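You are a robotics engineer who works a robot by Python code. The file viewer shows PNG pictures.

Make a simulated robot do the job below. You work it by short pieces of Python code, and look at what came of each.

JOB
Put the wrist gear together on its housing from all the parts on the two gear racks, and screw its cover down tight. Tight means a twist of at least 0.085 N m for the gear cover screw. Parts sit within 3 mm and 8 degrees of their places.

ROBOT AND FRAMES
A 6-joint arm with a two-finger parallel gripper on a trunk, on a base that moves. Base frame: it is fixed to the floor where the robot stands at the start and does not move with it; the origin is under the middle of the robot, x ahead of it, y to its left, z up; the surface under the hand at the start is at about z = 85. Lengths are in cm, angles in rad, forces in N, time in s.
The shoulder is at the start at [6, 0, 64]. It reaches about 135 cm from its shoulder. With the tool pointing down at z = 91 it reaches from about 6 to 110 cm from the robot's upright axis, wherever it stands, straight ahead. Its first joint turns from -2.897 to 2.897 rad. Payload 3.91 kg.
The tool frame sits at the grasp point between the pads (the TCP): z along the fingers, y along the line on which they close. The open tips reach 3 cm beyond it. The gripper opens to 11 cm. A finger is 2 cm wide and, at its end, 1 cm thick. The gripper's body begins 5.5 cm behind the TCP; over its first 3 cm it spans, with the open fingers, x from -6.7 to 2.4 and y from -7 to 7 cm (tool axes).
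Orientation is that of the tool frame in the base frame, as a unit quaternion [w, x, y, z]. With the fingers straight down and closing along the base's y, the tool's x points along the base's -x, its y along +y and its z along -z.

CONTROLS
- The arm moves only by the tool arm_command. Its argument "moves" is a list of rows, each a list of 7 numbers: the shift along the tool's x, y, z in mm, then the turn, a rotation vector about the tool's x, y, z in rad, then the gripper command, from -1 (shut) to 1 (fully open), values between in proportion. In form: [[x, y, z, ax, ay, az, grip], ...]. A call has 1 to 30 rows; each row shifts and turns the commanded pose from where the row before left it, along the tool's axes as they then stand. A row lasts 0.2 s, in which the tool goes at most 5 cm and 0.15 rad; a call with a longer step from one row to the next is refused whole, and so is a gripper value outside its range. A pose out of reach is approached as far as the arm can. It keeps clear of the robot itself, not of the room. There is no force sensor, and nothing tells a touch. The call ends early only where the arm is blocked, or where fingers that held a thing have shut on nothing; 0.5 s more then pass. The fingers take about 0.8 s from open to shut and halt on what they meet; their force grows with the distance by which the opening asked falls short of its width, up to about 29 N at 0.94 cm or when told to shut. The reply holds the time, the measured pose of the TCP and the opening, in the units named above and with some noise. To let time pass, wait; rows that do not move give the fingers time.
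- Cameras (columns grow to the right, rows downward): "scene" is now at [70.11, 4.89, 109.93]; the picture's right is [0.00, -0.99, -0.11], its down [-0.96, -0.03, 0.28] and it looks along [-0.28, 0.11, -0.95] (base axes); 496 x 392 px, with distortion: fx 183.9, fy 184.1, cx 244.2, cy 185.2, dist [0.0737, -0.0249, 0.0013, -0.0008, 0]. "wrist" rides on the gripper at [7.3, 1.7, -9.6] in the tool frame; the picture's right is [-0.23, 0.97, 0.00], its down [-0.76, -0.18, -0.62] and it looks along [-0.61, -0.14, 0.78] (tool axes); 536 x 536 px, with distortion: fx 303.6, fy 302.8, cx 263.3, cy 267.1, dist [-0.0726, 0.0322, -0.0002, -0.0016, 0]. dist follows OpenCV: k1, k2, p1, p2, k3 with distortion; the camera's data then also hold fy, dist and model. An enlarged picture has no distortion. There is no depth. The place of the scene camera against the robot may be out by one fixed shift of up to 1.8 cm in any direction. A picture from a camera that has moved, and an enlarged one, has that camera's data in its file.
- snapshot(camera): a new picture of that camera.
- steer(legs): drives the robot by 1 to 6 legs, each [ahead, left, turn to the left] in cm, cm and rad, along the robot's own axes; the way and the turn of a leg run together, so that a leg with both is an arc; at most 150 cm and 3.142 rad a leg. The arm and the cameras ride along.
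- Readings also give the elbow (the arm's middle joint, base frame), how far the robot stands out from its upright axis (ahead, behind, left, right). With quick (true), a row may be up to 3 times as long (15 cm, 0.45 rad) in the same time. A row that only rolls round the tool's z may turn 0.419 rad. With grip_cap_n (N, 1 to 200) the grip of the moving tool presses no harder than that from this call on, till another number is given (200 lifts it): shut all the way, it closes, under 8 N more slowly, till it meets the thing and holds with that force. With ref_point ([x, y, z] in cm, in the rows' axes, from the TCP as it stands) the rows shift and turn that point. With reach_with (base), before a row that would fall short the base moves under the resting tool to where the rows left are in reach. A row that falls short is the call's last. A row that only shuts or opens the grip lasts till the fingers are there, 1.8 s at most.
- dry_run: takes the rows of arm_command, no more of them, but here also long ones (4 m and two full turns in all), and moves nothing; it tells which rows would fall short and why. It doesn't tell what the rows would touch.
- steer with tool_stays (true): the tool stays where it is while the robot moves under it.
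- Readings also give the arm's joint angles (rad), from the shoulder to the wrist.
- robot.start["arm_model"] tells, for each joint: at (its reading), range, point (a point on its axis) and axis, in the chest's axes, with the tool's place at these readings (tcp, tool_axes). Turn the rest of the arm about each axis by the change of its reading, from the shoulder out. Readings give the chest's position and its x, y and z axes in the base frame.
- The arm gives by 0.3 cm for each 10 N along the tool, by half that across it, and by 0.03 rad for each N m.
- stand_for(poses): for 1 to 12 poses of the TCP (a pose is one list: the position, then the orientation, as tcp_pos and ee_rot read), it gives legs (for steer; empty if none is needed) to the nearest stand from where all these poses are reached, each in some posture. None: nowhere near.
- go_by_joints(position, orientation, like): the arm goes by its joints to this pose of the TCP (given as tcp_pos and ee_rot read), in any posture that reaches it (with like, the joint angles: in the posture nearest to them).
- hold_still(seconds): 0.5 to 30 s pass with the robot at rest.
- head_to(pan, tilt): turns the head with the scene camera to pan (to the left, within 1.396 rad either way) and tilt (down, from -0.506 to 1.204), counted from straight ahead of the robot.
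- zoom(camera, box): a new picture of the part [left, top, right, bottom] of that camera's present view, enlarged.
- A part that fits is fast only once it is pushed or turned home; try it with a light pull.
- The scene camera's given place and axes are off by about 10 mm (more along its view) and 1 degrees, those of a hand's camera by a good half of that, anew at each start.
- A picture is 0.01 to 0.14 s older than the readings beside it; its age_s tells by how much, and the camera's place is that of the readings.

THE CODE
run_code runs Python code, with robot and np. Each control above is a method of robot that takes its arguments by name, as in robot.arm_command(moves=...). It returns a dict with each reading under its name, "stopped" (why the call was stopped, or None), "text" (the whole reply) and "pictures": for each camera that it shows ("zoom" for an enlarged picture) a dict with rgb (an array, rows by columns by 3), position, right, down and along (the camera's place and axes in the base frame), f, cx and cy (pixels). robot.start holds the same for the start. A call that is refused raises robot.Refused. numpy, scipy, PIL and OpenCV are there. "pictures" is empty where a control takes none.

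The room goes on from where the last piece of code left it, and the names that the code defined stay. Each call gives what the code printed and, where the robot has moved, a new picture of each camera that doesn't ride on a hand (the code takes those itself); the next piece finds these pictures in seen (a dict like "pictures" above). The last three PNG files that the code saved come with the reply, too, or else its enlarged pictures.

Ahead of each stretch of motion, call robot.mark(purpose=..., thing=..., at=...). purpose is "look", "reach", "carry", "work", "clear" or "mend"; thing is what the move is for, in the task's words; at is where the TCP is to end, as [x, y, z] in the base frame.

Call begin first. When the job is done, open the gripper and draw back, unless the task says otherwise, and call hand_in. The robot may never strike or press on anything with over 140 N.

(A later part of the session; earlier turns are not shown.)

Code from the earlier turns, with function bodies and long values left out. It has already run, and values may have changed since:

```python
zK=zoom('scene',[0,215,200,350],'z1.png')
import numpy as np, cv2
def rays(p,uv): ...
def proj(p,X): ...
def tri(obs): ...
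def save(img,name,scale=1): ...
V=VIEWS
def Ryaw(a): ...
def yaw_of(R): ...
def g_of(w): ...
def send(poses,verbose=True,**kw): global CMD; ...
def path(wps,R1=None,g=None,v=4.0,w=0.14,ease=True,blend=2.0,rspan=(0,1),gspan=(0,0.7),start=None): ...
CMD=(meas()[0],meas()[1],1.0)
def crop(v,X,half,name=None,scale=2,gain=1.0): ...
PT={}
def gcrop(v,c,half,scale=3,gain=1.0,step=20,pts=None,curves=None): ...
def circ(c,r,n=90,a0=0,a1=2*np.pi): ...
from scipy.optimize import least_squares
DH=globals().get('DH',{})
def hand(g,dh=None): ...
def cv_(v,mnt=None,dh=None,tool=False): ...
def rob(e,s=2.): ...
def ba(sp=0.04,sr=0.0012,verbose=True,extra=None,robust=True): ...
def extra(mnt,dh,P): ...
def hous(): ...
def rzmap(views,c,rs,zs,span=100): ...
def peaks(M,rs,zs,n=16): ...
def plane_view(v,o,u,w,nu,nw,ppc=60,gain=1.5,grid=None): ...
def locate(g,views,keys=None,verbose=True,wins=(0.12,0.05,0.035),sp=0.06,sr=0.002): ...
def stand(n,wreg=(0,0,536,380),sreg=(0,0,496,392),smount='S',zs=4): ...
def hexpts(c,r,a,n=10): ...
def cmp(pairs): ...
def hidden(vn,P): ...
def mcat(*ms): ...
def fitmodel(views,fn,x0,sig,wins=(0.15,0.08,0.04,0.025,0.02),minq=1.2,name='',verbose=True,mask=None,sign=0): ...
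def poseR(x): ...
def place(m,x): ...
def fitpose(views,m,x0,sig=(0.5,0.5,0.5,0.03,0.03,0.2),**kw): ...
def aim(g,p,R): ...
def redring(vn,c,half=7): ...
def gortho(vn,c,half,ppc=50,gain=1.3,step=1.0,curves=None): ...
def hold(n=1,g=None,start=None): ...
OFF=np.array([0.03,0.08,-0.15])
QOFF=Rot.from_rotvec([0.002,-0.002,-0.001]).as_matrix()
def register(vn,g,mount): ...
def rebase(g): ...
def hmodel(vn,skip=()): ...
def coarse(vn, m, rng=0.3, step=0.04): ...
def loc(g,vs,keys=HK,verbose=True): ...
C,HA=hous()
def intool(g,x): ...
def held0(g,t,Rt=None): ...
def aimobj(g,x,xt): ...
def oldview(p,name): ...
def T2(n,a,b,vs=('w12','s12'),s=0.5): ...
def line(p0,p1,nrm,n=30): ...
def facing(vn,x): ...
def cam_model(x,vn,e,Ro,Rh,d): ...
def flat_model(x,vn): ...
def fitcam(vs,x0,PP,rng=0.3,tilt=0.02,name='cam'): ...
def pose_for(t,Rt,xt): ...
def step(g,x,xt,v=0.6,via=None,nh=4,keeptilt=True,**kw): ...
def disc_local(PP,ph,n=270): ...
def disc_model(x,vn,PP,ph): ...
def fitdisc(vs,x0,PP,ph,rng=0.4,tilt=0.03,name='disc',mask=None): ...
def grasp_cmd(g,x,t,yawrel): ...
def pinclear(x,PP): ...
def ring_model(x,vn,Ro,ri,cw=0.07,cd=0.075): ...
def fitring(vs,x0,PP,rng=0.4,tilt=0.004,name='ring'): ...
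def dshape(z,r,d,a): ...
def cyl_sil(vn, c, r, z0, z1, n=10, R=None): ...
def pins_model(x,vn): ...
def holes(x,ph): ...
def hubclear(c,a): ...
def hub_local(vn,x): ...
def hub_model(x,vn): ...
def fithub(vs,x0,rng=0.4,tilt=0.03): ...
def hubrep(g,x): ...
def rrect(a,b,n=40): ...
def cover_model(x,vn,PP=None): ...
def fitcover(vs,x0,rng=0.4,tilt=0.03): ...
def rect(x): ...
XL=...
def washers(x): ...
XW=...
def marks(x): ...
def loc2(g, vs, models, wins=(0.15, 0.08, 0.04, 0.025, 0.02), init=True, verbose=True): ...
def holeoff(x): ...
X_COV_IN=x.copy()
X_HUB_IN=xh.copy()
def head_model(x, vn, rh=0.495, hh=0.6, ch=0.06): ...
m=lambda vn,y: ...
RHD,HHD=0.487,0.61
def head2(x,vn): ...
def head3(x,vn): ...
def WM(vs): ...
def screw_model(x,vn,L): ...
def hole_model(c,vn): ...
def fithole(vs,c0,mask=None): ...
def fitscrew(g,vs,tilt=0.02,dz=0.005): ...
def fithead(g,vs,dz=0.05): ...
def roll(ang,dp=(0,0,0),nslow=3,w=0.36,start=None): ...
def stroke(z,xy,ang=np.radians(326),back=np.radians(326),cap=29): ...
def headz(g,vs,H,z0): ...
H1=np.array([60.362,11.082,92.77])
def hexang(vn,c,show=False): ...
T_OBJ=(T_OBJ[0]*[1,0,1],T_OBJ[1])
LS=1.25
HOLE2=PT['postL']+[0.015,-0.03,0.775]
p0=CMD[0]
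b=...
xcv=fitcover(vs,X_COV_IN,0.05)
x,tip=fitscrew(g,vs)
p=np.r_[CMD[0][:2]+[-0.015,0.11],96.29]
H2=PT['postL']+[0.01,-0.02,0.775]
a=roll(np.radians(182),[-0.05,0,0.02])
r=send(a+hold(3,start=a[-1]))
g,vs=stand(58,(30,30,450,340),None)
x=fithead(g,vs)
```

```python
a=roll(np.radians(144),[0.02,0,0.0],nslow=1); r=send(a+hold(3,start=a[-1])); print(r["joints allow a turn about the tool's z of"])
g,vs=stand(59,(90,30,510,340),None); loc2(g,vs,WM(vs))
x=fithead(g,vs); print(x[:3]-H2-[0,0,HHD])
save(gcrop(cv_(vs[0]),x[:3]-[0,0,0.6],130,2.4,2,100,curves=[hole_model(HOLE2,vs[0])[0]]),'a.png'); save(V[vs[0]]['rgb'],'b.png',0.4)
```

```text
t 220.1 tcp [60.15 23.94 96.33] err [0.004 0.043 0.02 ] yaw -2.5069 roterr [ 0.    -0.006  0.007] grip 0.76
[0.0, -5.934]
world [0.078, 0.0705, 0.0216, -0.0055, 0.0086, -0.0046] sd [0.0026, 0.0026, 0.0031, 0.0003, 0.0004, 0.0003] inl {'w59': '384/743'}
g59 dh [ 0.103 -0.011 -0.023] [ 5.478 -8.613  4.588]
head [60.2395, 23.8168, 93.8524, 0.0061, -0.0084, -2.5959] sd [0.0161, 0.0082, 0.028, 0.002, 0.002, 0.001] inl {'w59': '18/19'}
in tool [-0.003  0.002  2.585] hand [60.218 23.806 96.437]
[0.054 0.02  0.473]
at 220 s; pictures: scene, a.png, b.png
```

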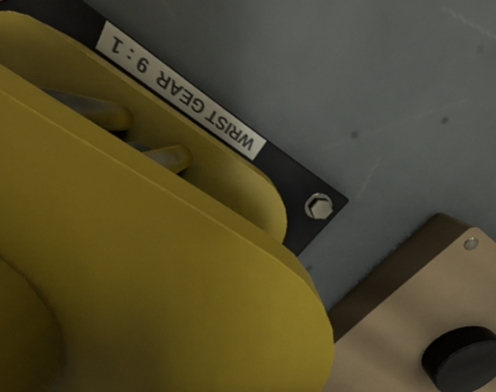

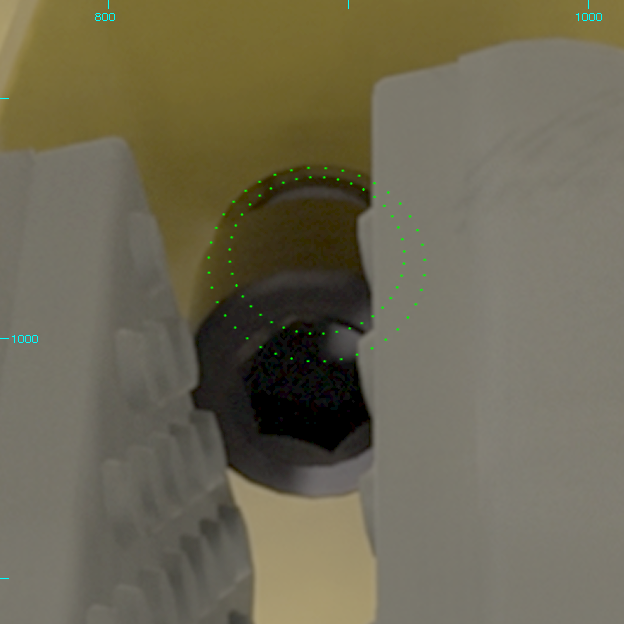

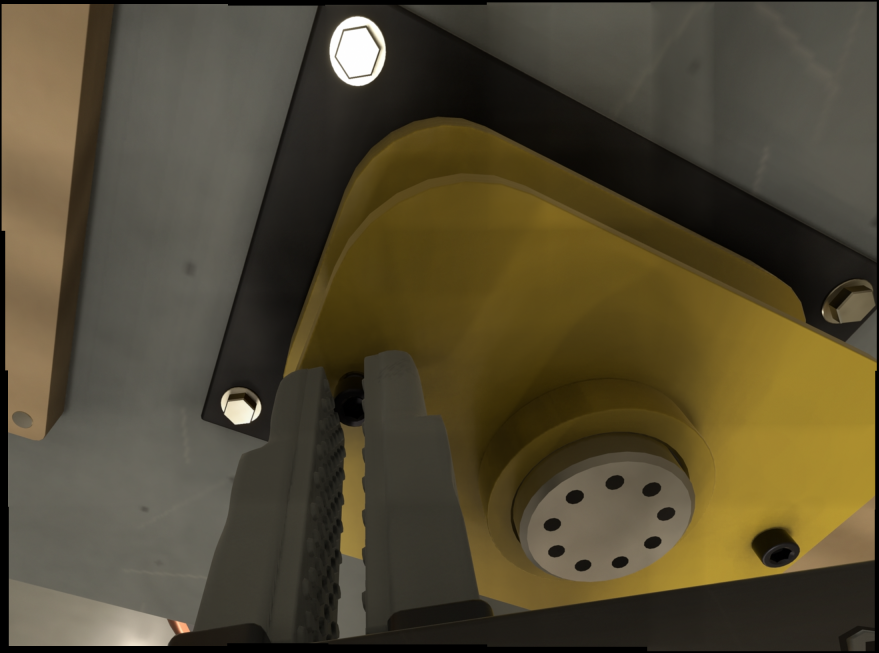

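```python
H2=np.array([60.235,23.815,92.77]); XY2=np.array([60.155,23.895]); ims=[]; z=x[2]; print(hexang(vs[0],x[:3]))
for n in range(60,65):
    r=stroke(z+2.46,XY2)
    g,vs=stand(n,(90,30,510,340),None); loc2(g,vs,WM(vs),verbose=False)
    x=headz(g,vs,H2,z-0.09); print('hex',hexang(vs[0],x[:3]))
    ims.append(gcrop(cv_(vs[0]),x[:3]-[0,0,0.4],100,1.8,2,100,curves=[hole_model(HOLE2,vs[0])[0]]))
    if r['stopped'] or not 0.05<z-x[2]<0.13 or x[2]<93.44: break
    z=x[2]
save(np.hstack(ims),'a.png')
```

```text
(np.float64(34.76092728709736), 38, 1.41)
t 228.9 tcp [60.16 23.79 96.04] err [ 0.005 -0.105 -0.272] yaw -2.5196 roterr [-0.    -0.004 -0.005] grip 0.85
grip before 0.88
head [60.2344, 23.8156, 93.7577, -0.0, -0.0, 0.0] sd [0.0114, 0.0063, 0.0208, 0.001, 0.001, 0.001] inl {'w60': '26/27'}
gap 0.378 in tool [0.059 0.003 2.432] hand [60.17  23.783 96.19 ]
hex (np.float64(26.04573110390407), 25, 1.7)
t 237.7 tcp [60.24 23.91 95.94] err [ 0.085  0.015 -0.278] yaw -2.5215 roterr [-0.001 -0.008 -0.007] grip 0.87
grip before 0.87
head [60.2353, 23.8138, 93.6677, -0.0, -0.0, -0.0] sd [0.0115, 0.0062, 0.0208, 0.001, 0.001, 0.001] inl {'w61': '26/27'}
gap 0.288 in tool [0.012 0.002 2.441] hand [60.205 23.796 96.109]
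hex (np.float64(55.82986670478063), 54, 2.25)
t 246.5 tcp [60.13 23.87 95.91] err [-0.025 -0.025 -0.218] yaw -2.5133 roterr [-0.005 -0.001  0.001] grip 0.84
grip before 0.84
head [60.2351, 23.8143, 93.5755, -0.0, -0.0, -0.0] sd [0.0114, 0.0071, 0.0208, 0.001, 0.001, 0.001] inl {'w62': '23/25'}
gap 0.195 in tool [ 0.082 -0.001  2.402] hand [60.163 23.766 95.977]
hex (np.float64(32.327964203945015), 33, 2.28)
t 255.2 tcp [60.13 23.87 95.87] err [-0.025 -0.025 -0.165] yaw -2.5196 roterr [-0.004  0.001 -0.005] grip 0.89
grip before 0.89
head [60.2353, 23.8141, 93.4859, -0.0, -0.0, -0.0] sd [0.0115, 0.0069, 0.0207, 0.001, 0.001, 0.001] inl {'w63': '27/28'}
gap 0.106 in tool [0.077 0.002 2.446] hand [60.167 23.77  95.932]
hex (np.float64(7.6984487628134), 7, 2.53)
t 264.0 tcp [60.17 23.76 95.79] err [ 0.015 -0.135 -0.156] yaw -2.5050 roterr [0.002 0.001 0.009] grip 0.89
grip before 0.82
head [60.2352, 23.8119, 93.4317, -0.0, -0.0, -0.0] sd [0.0114, 0.0067, 0.0209, 0.001, 0.001, 0.001] inl {'w64': '27/29'}
gap 0.052 in tool [0.15  0.    2.477] hand [60.114 23.704 95.908]
hex (np.float64(49.11174756550571), 49, 2.11)
at 264 s; pictures: scene, a.png
```

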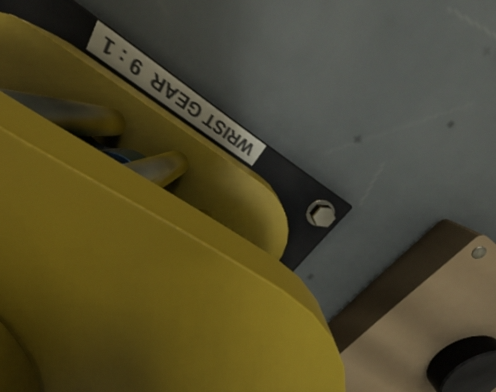

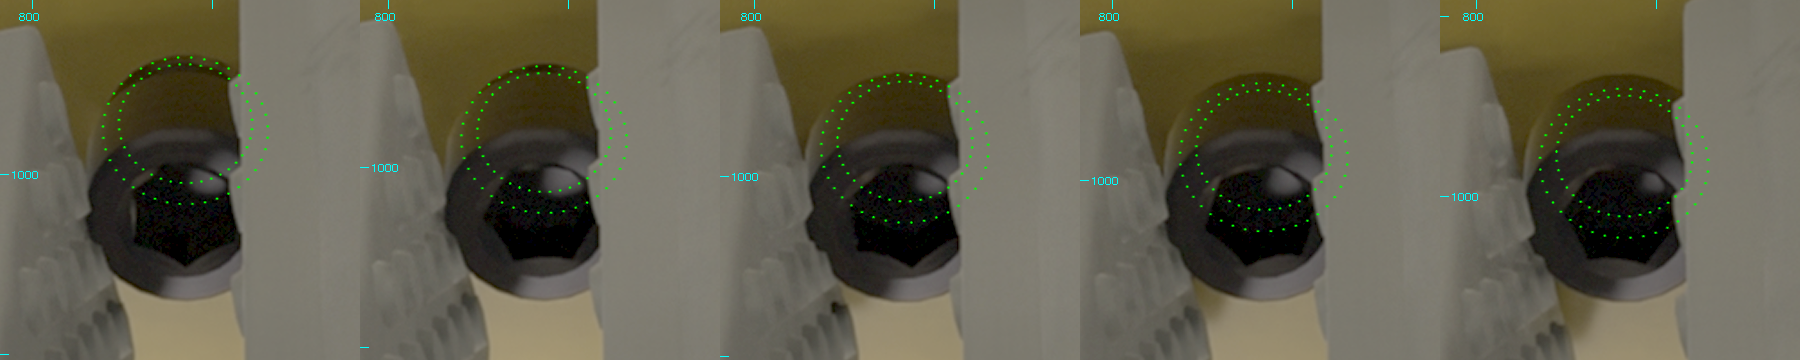

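```python
Z2=x[2]
oK=oldview(zK,'zK')
a=tri([(cv_('w0'),np.array((714,829))*2),(oK,(425,187))]); b=tri([(cv_('w0'),np.array((900,799))*2),(oK,(66,192))]); print(a,b)
KH=(a[0]+b[0])/2; print(KH,np.linalg.norm(a[0]-b[0]))
save(np.hstack([gcrop(cv_('w0'),[80.15,4.85,95],260,1.6,2,100),gcrop(cv_('w1'),[80.15,4.85,92],130,3.2,2.5,100)]),'a.png')
d=robot.dry_run(moves=[[float(v) for v in np.r_[CMD[1].T@(np.array([80.15,4.85,108])-CMD[0])*10,0,0,-np.radians(54),0]]]); print(d['text'])
```

```text
(array([80.637,  0.802, 96.408]), [0.05768033618406635, 0.05768033618407014]) (array([80.534,  8.828, 96.454]), [0.033174137617830904, 0.033174137617834776])
[80.586  4.815 96.431] 8.026676473449179
every row is in reach
at 264 s; pictures: scene, a.png
```

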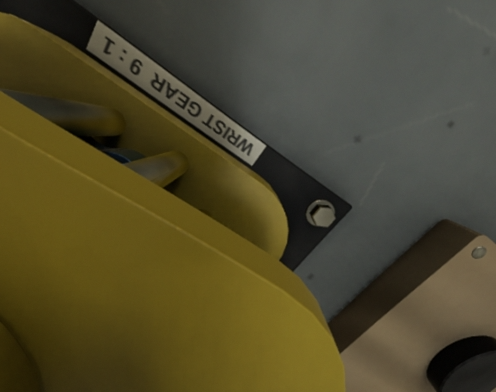

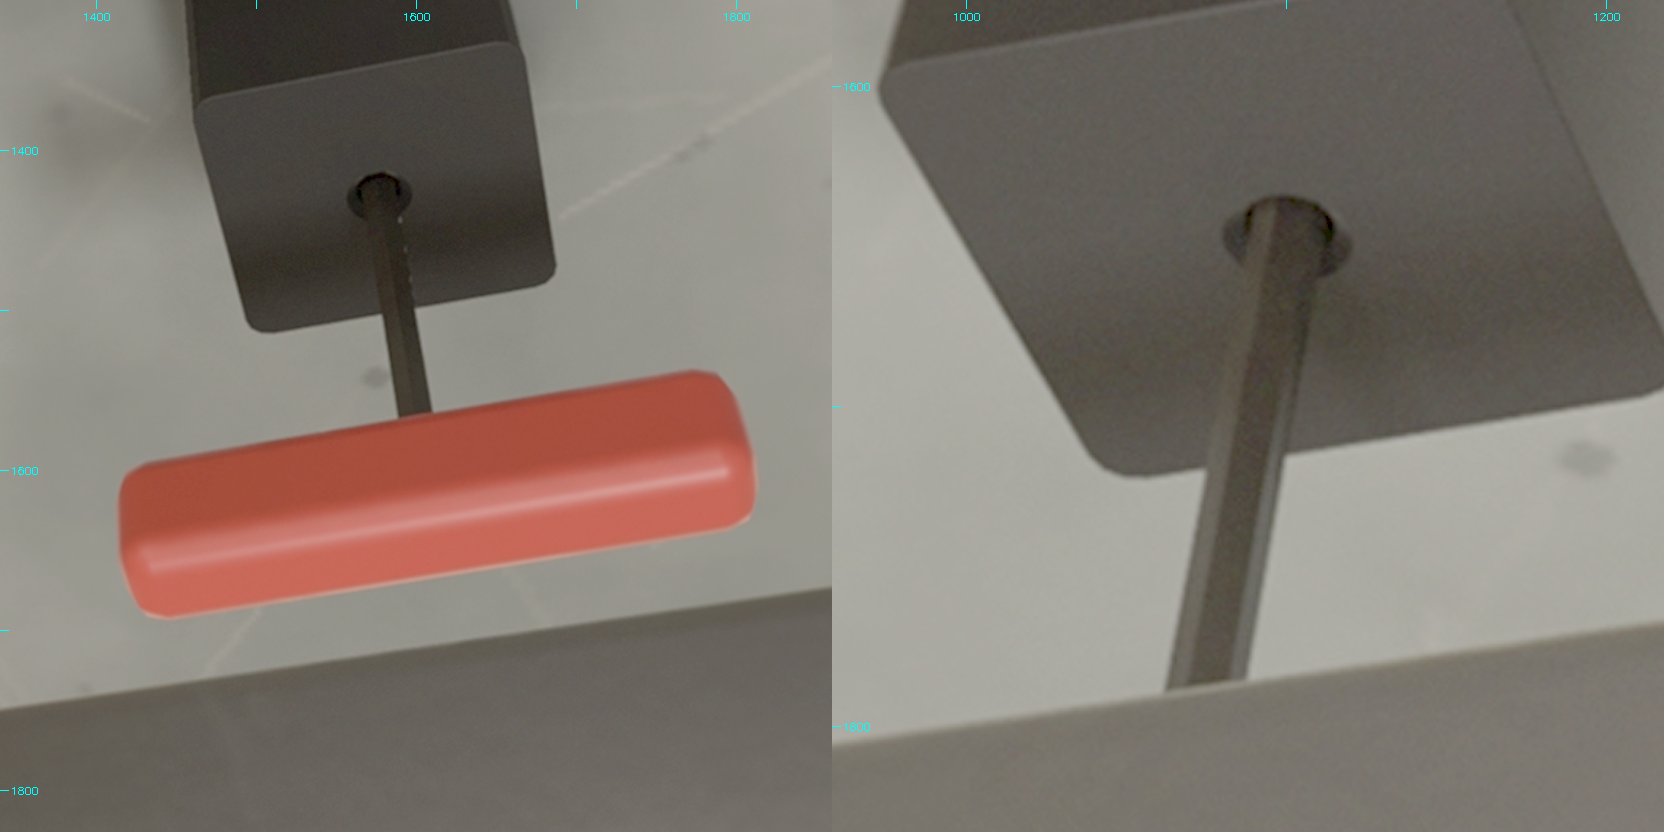

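```python
robot.mark(purpose='clear',thing='second gear cover screw',at=[H2[0],H2[1],100])
p0,R_,_=CMD
r=send([(p0,R_,g_of(2.4))]*2,verbose=False)
robot.mark(purpose='reach',thing='T-handle hex key',at=[80.45,4.82,98.2])
p=np.array([80.45,4.82,101.8])+OFF
a=path([[p0[0],p0[1],101.5],[p[0],p[1],103.5],p],QOFF@Ryaw(np.radians(-89.2)),g_of(3.6),v=2.8,blend=1.5,rspan=(0.15,0.9))
r=send(a+hold(3,start=a[-1]))
g,vs=stand(65,(150,90,400,350),(100,150,400,392),zs=5)
save(V[vs[0]]['rgb'],'a.png',0.6); save(V[vs[1]]['rgb'],'b.png',0.6)
```

```text
t 269.3 tcp [ 80.51   4.82 101.46] err [ 0.03 -0.08 -0.19] yaw -1.5510 roterr [0.001 0.002 0.007] grip 3.55
at 269 s; pictures: scene, a.png, b.png
```

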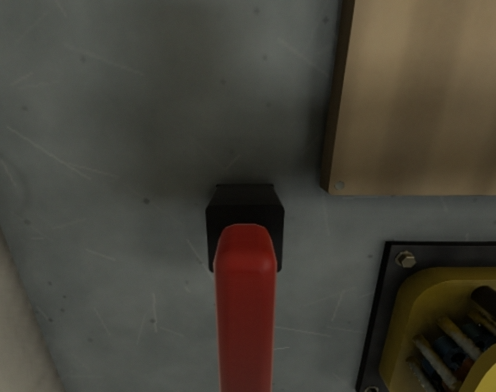

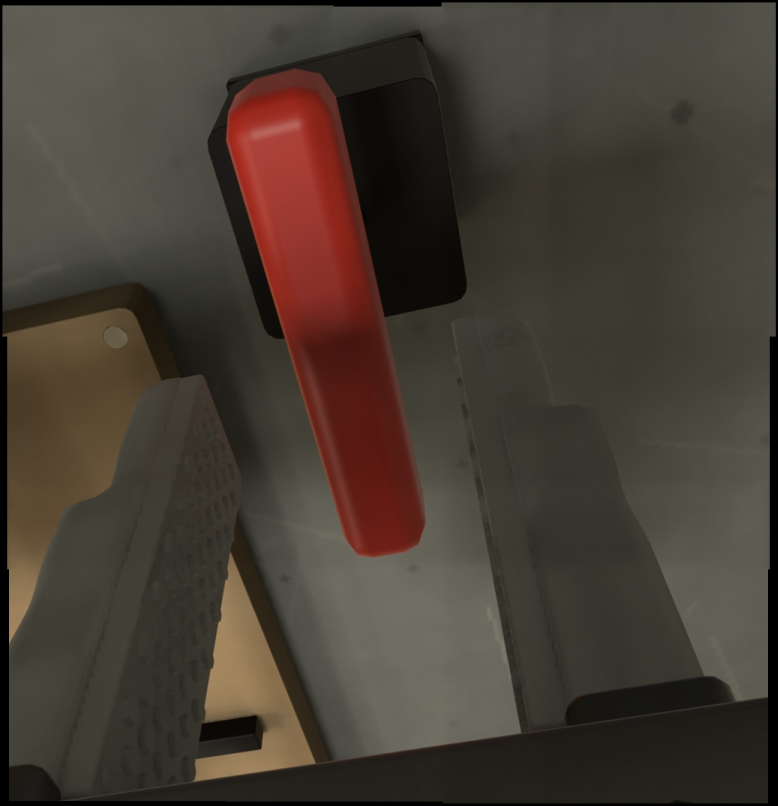

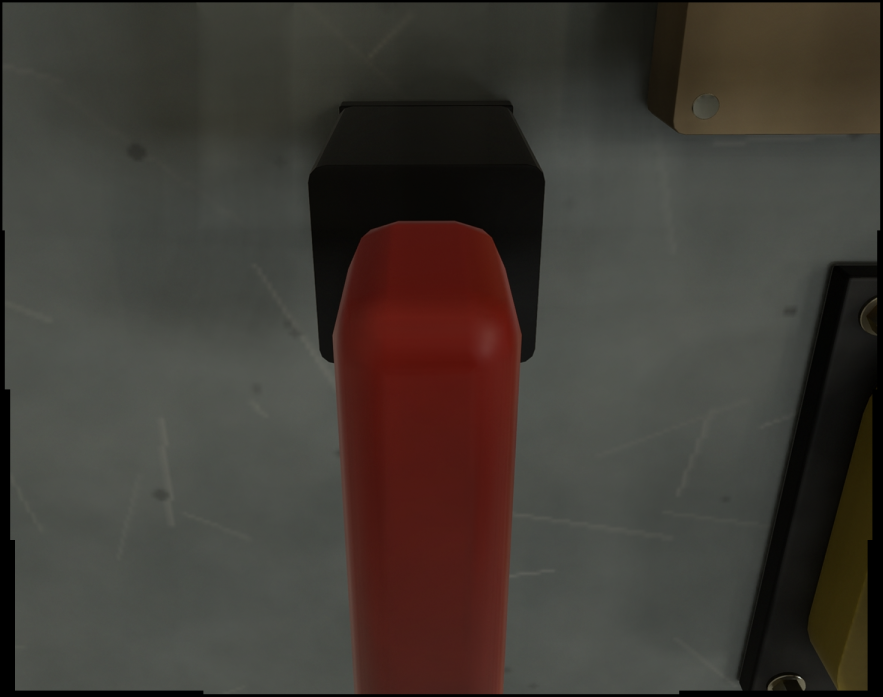

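```python
def red_planes(vn,c,half=700):
    v=cv_(vn); im=cv2.GaussianBlur(v['rgb'],(0,0),0.8).astype(np.float32); m=((im[...,0]-im[...,1])>14)&(im[...,0]>1.75*im[...,1])
    n,l,st,ce=cv2.connectedComponentsWithStats(m.astype(np.uint8)); u=proj(v,c)[0]
    j=1+np.argmax([st[i,4]*(np.linalg.norm(ce[i]-u)<half) for i in range(1,n)])
    ys,xs=np.nonzero(l==j); H=cv2.convexHull(np.c_[xs,ys].astype(np.float32))[:,0]; out=[]
    for t in np.radians(np.arange(0,360,4)):
        d=np.array([np.cos(t),np.sin(t)]); q=H[(H@d).argmax()]+0.5*d
        if min(q[0],q[1],im.shape[1]-q[0],im.shape[0]-q[1])<25: continue
        rr=rays(v,np.array([q,q+[-d[1]*10,d[0]*10],q+d*10])); nn=np.cross(rr[0],rr[1]); nn/=np.linalg.norm(nn); nn*=np.sign(nn@rr[2]); out.append(nn)
    return v['position'],np.array(out)
def fithandle(vs,x0,sig):
    D=[red_planes(vn,x0[:3]) for vn in vs]
    def f(x):
        R=poseR(x); return np.r_[np.concatenate([N@(x[:3]-o)+np.abs(N@R)@(x[6:9]-x[9])+x[9] for o,N in D])/0.02,(x-x0)/sig]
    s=least_squares(f,x0,loss='soft_l1'); print(np.round(s.x,3),'rms',np.sqrt(np.mean(s.fun**2))*0.02); return s.x
m={vs[0]:circ(PT['rRF'],0.335,40),vs[1]:mcat(circ(PT['rRF'],0.335,40),washers(XW))}
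loc2(g,vs,m)
x0=np.r_[80.4,4.82,96.3,0,0.02,np.radians(90.8),4.0,0.75,0.9,0.4]
XK=fithandle(['w0']+vs,x0,np.array([1,1,1,.1,.1,.1,1,1,1,1])); print(np.degrees(XK[5]))
# block hole
KB=fitmodel(['w0','w1'],lambda c,vn:circ(c[:3],c[3],60),[80.155,4.846,90.29,0.5],[.3]*4,wins=(0.08,0.05,0.03),name='block hole',minq=0.3)
print(XK[:3]-poseR(XK)[:,2]*(XK[2]-KB[2])-KB[:3])
```

```text
world [0.0534, 0.0254, 0.053, -0.0007, 0.0012, -0.0005] sd [0.0439, 0.0182, 0.0274, 0.001, 0.0029, 0.0005] inl {'w65': '34/40', 's65': '9/200'}
g65 dh [ 0.007  0.235 -0.053] [ 0.743 -1.215  0.47 ]
[80.371  4.891 96.336 -0.038  0.008  1.578  4.193  0.825  0.948  0.576] rms 0.06615370242139008
90.40813574075185
block hole [80.3192, 4.8163, 90.1234, 0.4968] sd [0.0085, 0.0027, 0.0087, 0.0018] inl {'w0': '30/60', 'w1': '37/60'}
[-0.001 -0.158  0.005]
at 269 s; pictures: none, as the robot has not moved
```

```python
DH[g]=np.zeros(6)
X,e=tri([(cv_(vs[0]),np.array((115.5,337))/0.6),(cv_(vs[1]),np.array((706,106))/0.6)]); print(X,e,X-PT['rRF'])
DH[g][:3]=PT['rRF']-X
loc2(g,vs,m,init=False,wins=(0.08,0.04,0.025))
XK=fithandle(vs,x0,np.array([1,1,1,.02,.02,.1,1,1,.3,.3])); print(np.degrees(XK[5]))
XK3=fithandle(['w0']+vs,x0,np.array([1,1,1,.1,.1,.1,1,1,1,1])); print(np.degrees(XK3[5]))
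def handle_pts(x,vn):
    o=cv_(vn)['position']; R=poseR(x); rng=np.random.default_rng(0); N=rng.normal(size=(6000,3)); N/=np.linalg.norm(N,axis=1,keepdims=True)
    P=(np.sign(N)*(x[6:9]-x[9])+N*x[9])@R.T+x[:3]; u=proj(cv_(vn),P).astype(np.float32); i=cv2.convexHull(u,returnPoints=False)[:,0]; P=P[i]
    return np.concatenate([np.linspace(a,b,max(2,int(np.linalg.norm(a-b)/0.1))) for a,b in zip(P,np.roll(P,1,0))])
save(np.hstack([gcrop(cv_(vn),XK3[:3],h,330/h,1.6,100,curves=[handle_pts(XK3,vn)]) for vn,h in [('w0',250),(vs[0],500),(vs[1],700)]]),'a.png')
```

```text
[73.17   1.821 87.291] [0.01215208972192282, 0.012152089721911554] [ 0.073 -0.123  0.338]
world [0.0131, -0.0321, -0.0103, -0.0001, 0.0005, -0.0044] sd [0.0177, 0.0071, 0.0133, 0.0004, 0.0012, 0.0004] inl {'w65': '28/40', 's65': '51/200'}
g65 dh [-0.086  0.155 -0.327] [ 0.116 -0.477  4.431]
[80.307  4.865 96.219 -0.023 -0.028  1.587  4.173  0.77   0.92   0.482] rms 0.020020750979236227
90.95214595931505
[80.317  4.855 96.277 -0.    -0.03   1.584  4.164  0.781  0.967  0.505] rms 0.028188533049300597
90.7520583628904
at 269 s; pictures: a.png
```

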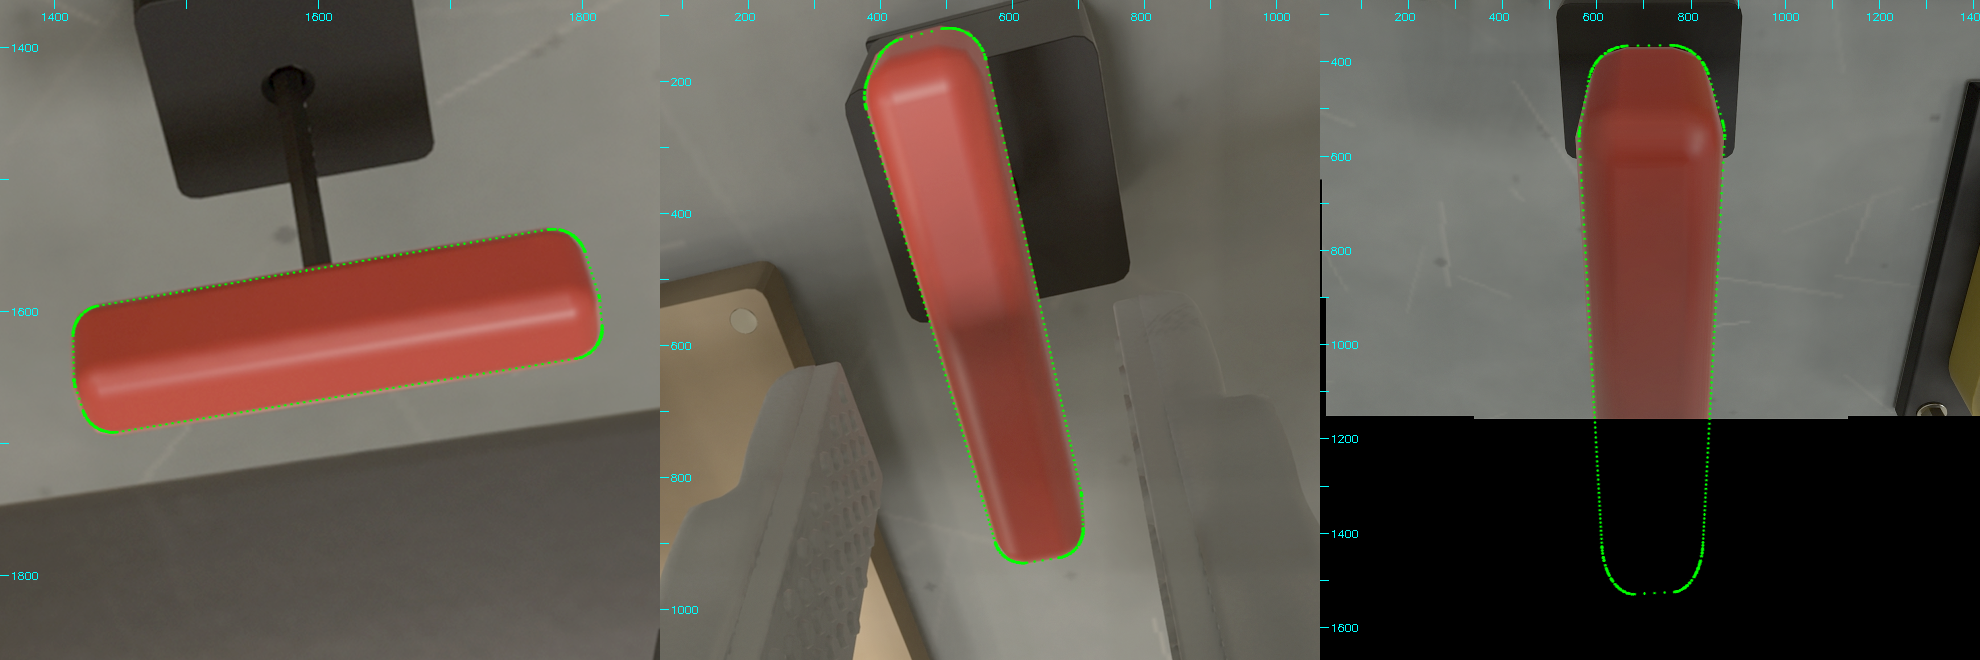

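```python
KH=np.array([80.317,4.84,96.27])
p,R=aim(g,KH+[0,0,1.6],Ryaw(np.radians(-89.2)))
a=path([p+[0,0,2.0],p],R,v=1.2,blend=0.5,rspan=(0,0.5)); r=send(a+hold(2,start=a[-1])+hold(1,-1.,start=a[-1]),grip_cap_n=29)
KEY_CMD=CMD
g,vs=stand(66,(130,150,400,380),(100,150,496,392),zs=4)
save(V[vs[0]]['rgb'],'a.png',0.5); save(V[vs[1]]['rgb'],'b.png',0.5)
yR=fitmodel(['w56','w58','w59','w64'],head2,np.r_[H1[:2],93.4,0,0,0],[.1,.1,.2,.001,.001,.001],wins=(0.08,0.05,0.03,0.02),name='screw R',sign=1)
```

```text
t 271.0 tcp [80.39  4.83 97.97] err [-0.043  0.065 -0.077] yaw -1.5623 roterr [ 0.001 -0.004 -0.   ] grip 1.51
screw R [60.3677, 11.0811, 93.4353, -0.0, 0.0, -0.0] sd [0.0025, 0.0056, 0.0076, 0.001, 0.001, 0.001] inl {'w58': '21/60', 'w59': '11/12', 'w64': '2/3'}
at 271 s; pictures: scene, a.png, b.png
```

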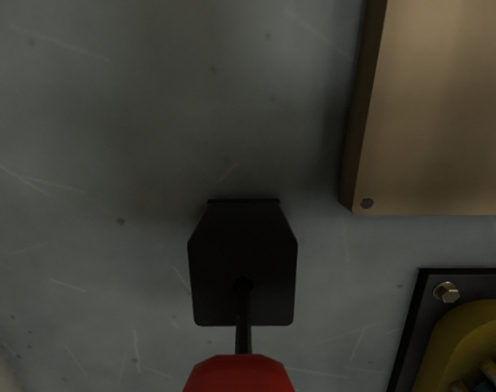

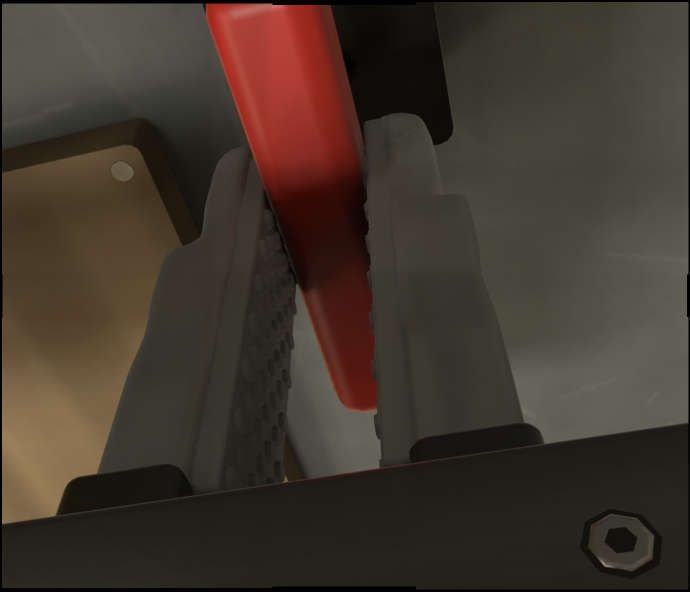

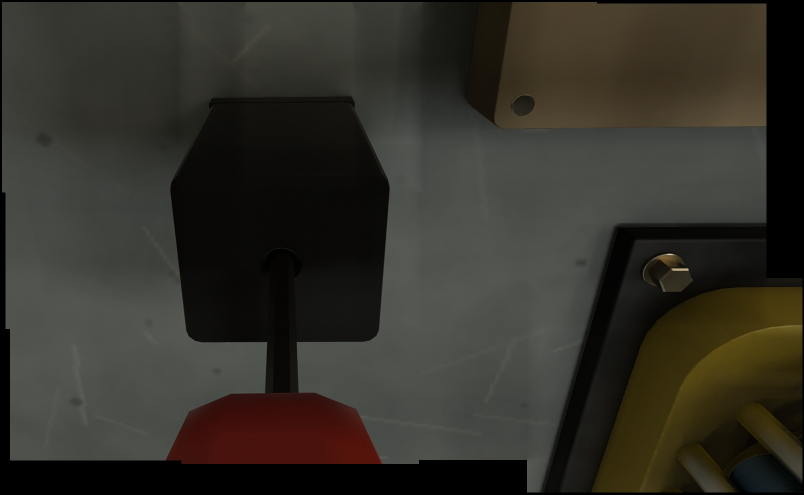

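```python
robot.mark(purpose='carry',thing='T-handle hex key',at=[H2[0],H2[1],106])
p0=CMD[0]; p=np.array([60.2,23.81,107.2])+OFF+[-0.04,0,0.1]
a=path([p0+[0,0,5.6]],v=1.4,ease=False); b=path([[p0[0],p0[1],109.5],[p[0]+1,p[1],109.8],p],QOFF@Ryaw(np.radians(-41)),v=2.6,blend=1.5,rspan=(0.1,0.9),start=a[-1])
r=send(a+b+hold(4,start=b[-1]))
g,vs=stand(67,(60,0,420,300),(60,130,460,392),zs=6)
loc2(g,vs[:1],WM(vs))
save(V[vs[0]]['rgb'],'a.png',0.55); save(V[vs[1]]['rgb'],'b.png',0.5)
```

```text
t 276.3 tcp [ 60.19  23.81 107.22] err [-0.   -0.08  0.07] yaw -0.7131 roterr [0.002 0.002 0.003] grip 1.51
world [-0.0686, 0.1907, 0.0983, -0.0086, -0.0047, -0.002] sd [0.0045, 0.0041, 0.0049, 0.0002, 0.0002, 0.0002] inl {'w67': '391/665'}
g67 dh [ 0.049 -0.09  -0.1  ] [8.552 4.745 1.99 ]
at 276 s; pictures: scene, a.png, b.png
```

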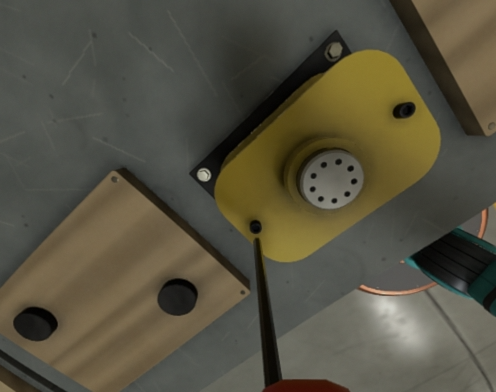

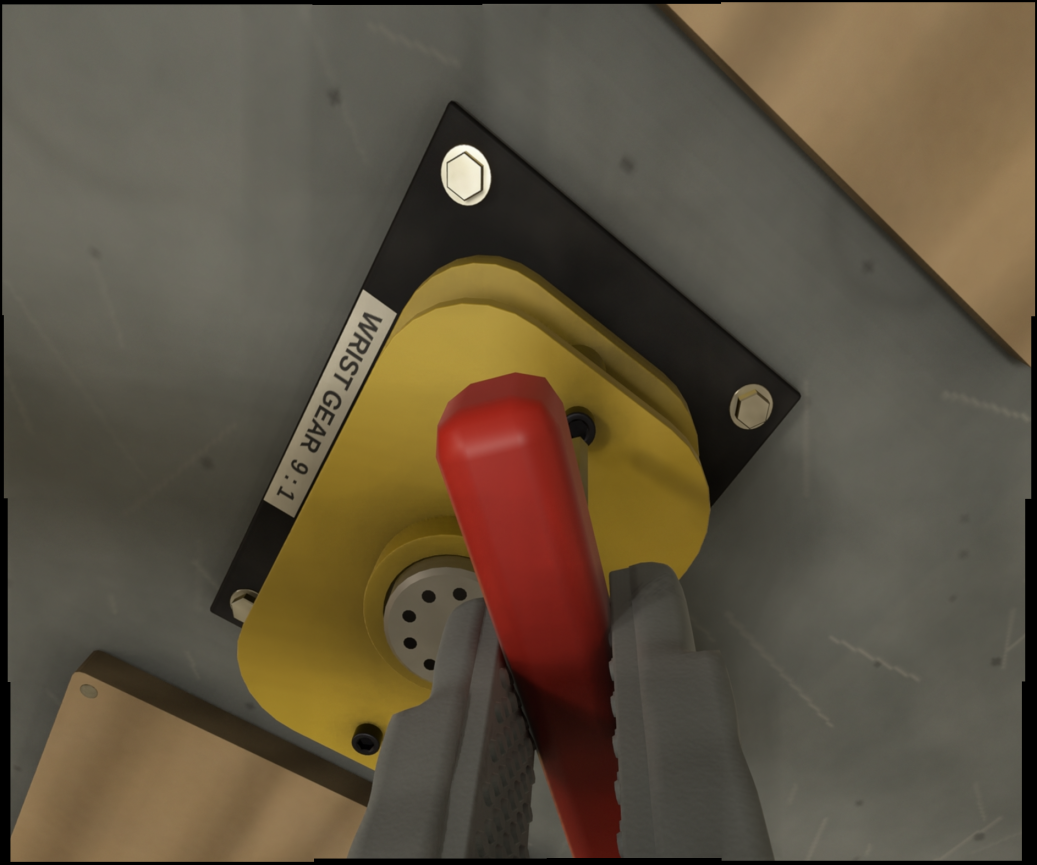

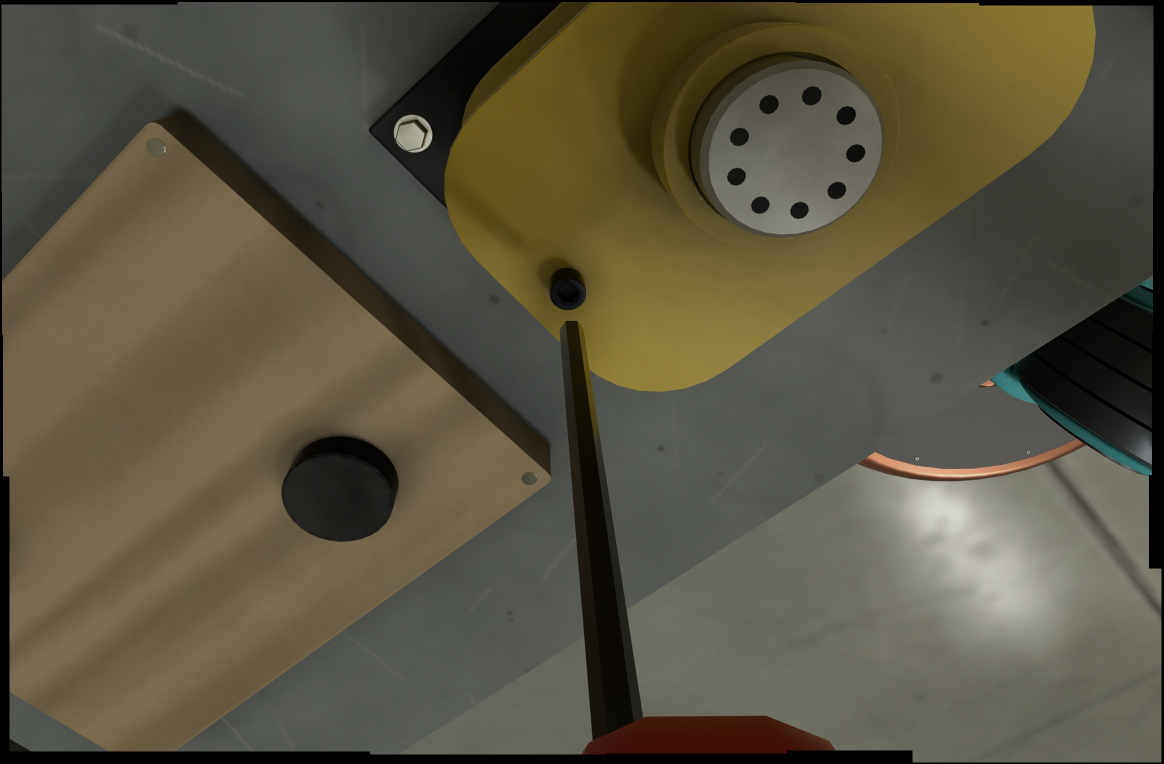

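```python
def WM(vs):
    return {vn:mcat(rect(XL),washers(XW),marks(X_HUB_IN),cover_model(X_COV_IN,vn),*[circ(PT[k],0.335,24) for k in ['rRN','rRF','rLF']]) for vn in vs}
loc2(g,vs,WM(vs),init=False,wins=(0.08,0.04,0.025,0.02))
yL=fitmodel(vs,head2,np.r_[60.2,23.81,93.43,0,0,0],[.1,.1,.02,.001,.001,.001],wins=(0.08,0.05,0.03,0.02),name='screw L',sign=1)
print('hex',hexang(vs[1],yL[:3]),hexang(vs[0],np.array([60.365,11.082,93.43])))
def key_pts(g,t,yaw=0):
    p,R=hand(g); P=[]
    cs=[np.array([0.283*np.cos(a+yaw),0.283*np.sin(a+yaw),0]) for a in np.radians(30+60*np.arange(7))]
    for a,b in zip(cs[:-1],cs[1:]): P+=list(np.linspace(a,b,5))
    for c in cs[:6]: P+=[c-[0,0,z] for z in np.arange(0.2,3,0.2)]
    return (np.array(P)+t)@R.T+p
T_KEY=np.array([0,0,12.6])
save(np.hstack([gcrop(cv_(vn),yL[:3]+[0,0,0.8],h,400/h,2.2,20,curves=[key_pts(g,T_KEY),head2(yL,vn)[0]]) for vn,h in [(vs[0],80),(vs[1],100)]]),'a.png')
```

```text
world [0.0079, -0.016, -0.0114, 0.0006, 0.0005, 0.0002] sd [0.0035, 0.0029, 0.0025, 0.0002, 0.0002, 0.0002] inl {'w67': '392/700', 's67': '355/968'}
g67 dh [ 0.041 -0.074 -0.089] [7.925 4.251 1.838]
screw L [60.1969, 23.7955, 93.3997, 0.0001, 0.0, -0.0] sd [0.0026, 0.0029, 0.0062, 0.001, 0.001, 0.001] inl {'w67': '18/60', 's67': '90/100'}
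hex (np.float64(46.990537271584714), 48, 3.66) (np.float64(27.153078099565388), 25, 2.48)
at 276 s; pictures: a.png
```

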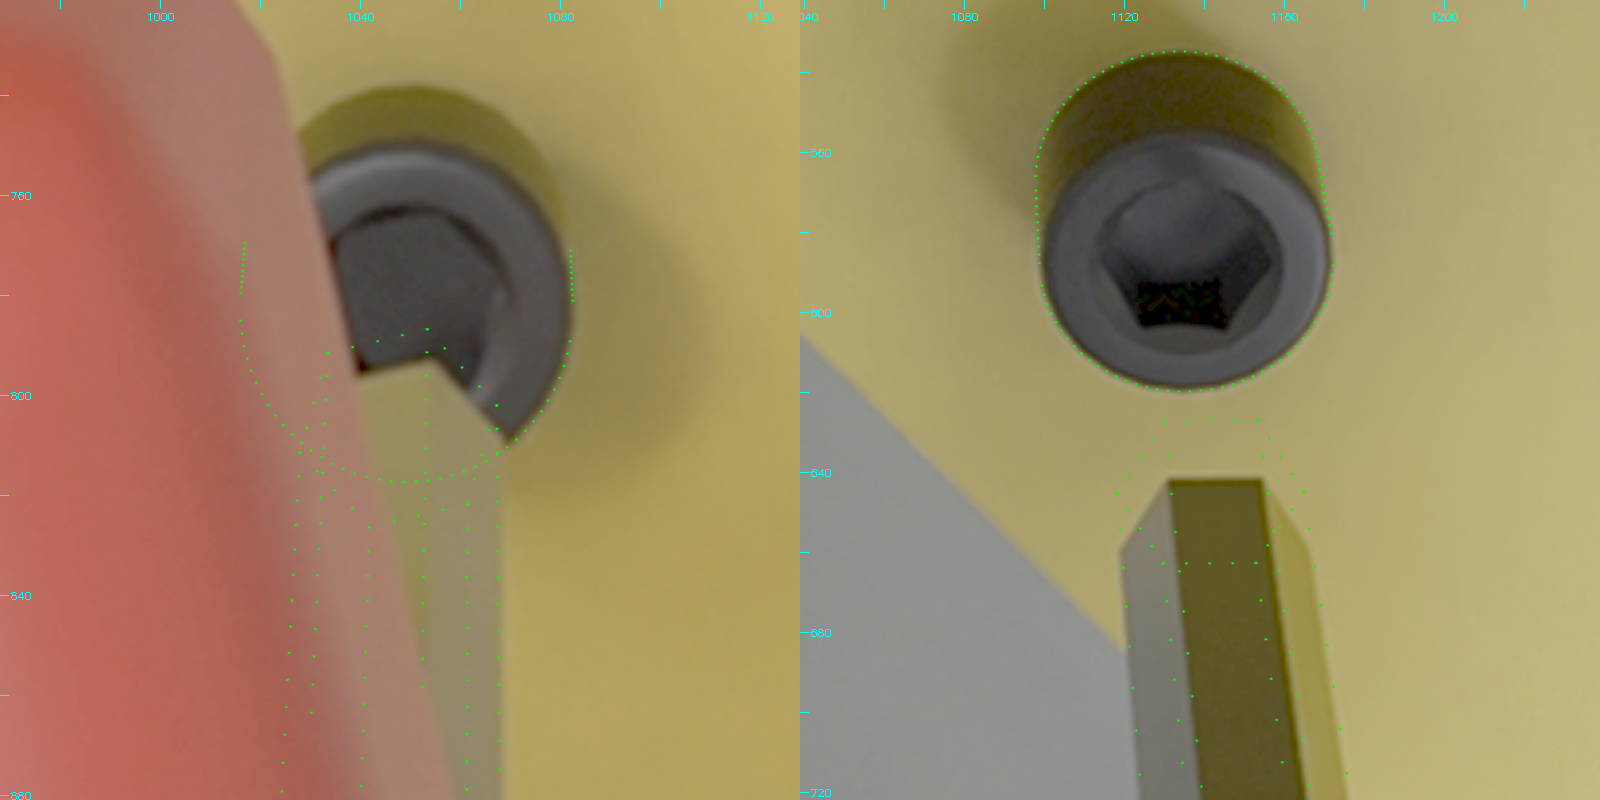

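```python
ow=crop(cv_(vs[0]),yL[:3]+[0,0,0.8],80)[1]; os_=crop(cv_(vs[1]),yL[:3]+[0,0,0.8],100)[1]; print(ow,os_)
obsK=[(vs[1],150,np.array(os_)+[92,119.75]),(vs[1],210,np.array(os_)+[115.75,119.75]),(vs[1],90,np.array(os_)+[79.75,137.75]),(vs[1],270,np.array(os_)+[127.5,137.5]),(vs[0],30,np.array(ow)+[86.6,71.8]),(vs[0],90,np.array(ow)+[100.6,88])]
p,R=hand(g)
f=lambda y:np.concatenate([proj(cv_(vn),p+R@(y[:3]+[y[3]*np.cos(np.radians(a)),y[3]*np.sin(np.radians(a)),0]))[0]-uv for vn,a,uv in obsK])
s=least_squares(f,[0,0,12.3,0.283]); print(s.x,s.fun); T_KEY=s.x[:3].copy()
SL=yL[:3].copy(); tip=p+R@T_KEY; print(tip-SL)
def keycmd(g,target,yaw):
    R=Ryaw(yaw); return aim(g,np.array(target)-R@T_KEY,R)
YK=np.radians(-41.5)
p,R=keycmd(g,SL+[0,0,0.22],YK)
a=path([p],R,v=0.35); r=send(a+hold(4,start=a[-1]))
def keyview(n,S,name='a.png'):
    g,vs=stand(n,(90,30,420,290),(130,130,430,330),zs=6); loc2(g,vs[:1],WM(vs),verbose=False); loc2(g,vs,WM(vs),init=False,wins=(0.08,0.04,0.025,0.02),verbose=False)
    p,R=hand(g); print(g,'dh',DH[g][:3],DH[g][3:]*1e3,'tip-screw',p+R@T_KEY-S,'yaw %.2f'%np.degrees(yaw_of(R)),'inl %.2f'%fitmodel.inl)
    save(np.hstack([gcrop(cv_(vn),S+[0,0,0.1],h,300/h,2.2,20,curves=[key_pts(g,T_KEY)]) for vn,h in [(vs[0],60),(vs[1],75)]]),name)
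    return g,vs
g,vs=keyview(68,SL)
```

```text
(968, 721) (1039, 522)
[ 0.005  0.009 12.286  0.286] [-0.508 -0.183 -0.088 -0.36  -0.422  0.306 -0.084  0.206 -0.734  0.455 -0.516 -0.202]
[-0.046  0.049  1.526]
t 278.2 tcp [ 60.12  23.94 105.79] err [-0.064  0.001 -0.055] yaw -0.7239 roterr [0.003 0.003 0.003] grip 1.51
g68 dh [ 0.02  -0.036 -0.176] [9.349 3.375 3.368] tip-screw [-0.01   0.055  0.133] yaw -41.41 inl 0.42
at 278 s; pictures: scene, a.png
```

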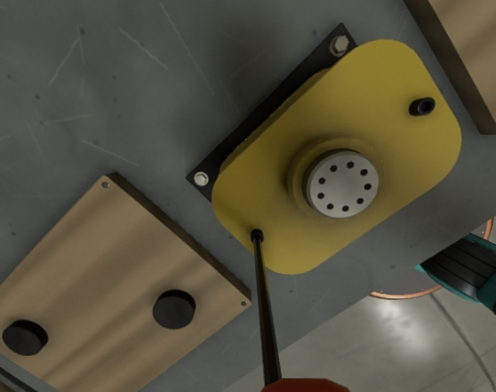

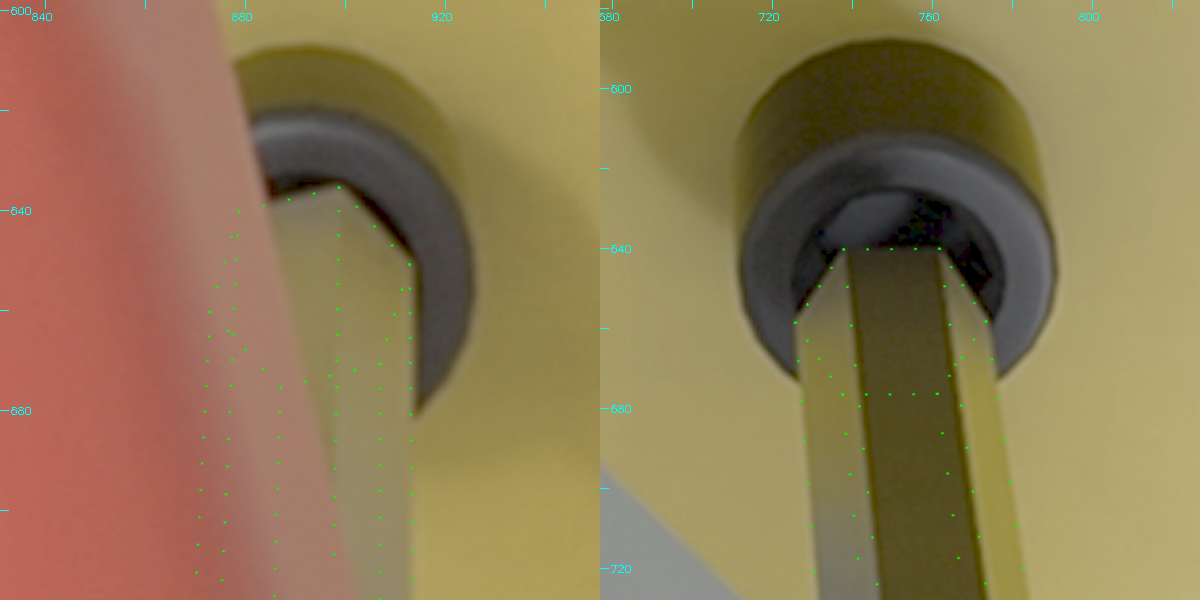

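```python
robot.mark(purpose='work',thing='second gear cover screw',at=[SL[0],SL[1],105.4])
def tipoff(g,S): p,R=hand(g); return p+R@T_KEY-S
d=-tipoff(g,SL)*[0.8,0.8,0]+[0,0,-0.04]
r=send([(CMD[0]+d,CMD[1],CMD[2])]*4)
g,vs=keyview(69,SL)
if np.linalg.norm(tipoff(g,SL)[:2])<0.04:
    d=-tipoff(g,SL)*[0.5,0.5,1]+[0,0,-0.42]
    a=path([CMD[0]+d],v=0.18); r=send(a+hold(4,start=a[-1]))
    g,vs=keyview(70,SL,'b.png')
```

```text
t 279.1 tcp [ 60.03  23.86 105.6 ] err [-0.162 -0.034 -0.205] yaw -0.7239 roterr [0.003 0.003 0.003] grip 1.51
g69 dh [ 0.013 -0.047 -0.21 ] [9.408 3.291 3.289] tip-screw [-0.008  0.     0.058] yaw -41.42 inl 0.43
t 280.8 tcp [ 60.06  23.91 105.51] err [-0.136  0.016  0.183] yaw -0.7239 roterr [0.008 0.001 0.003] grip 1.51
g70 dh [-0.006 -0.101  0.135] [13.984  0.983  3.484] tip-screw [ 0.005  0.003 -0.074] yaw -41.41 inl 0.41
at 281 s; pictures: scene, a.png, b.png
```

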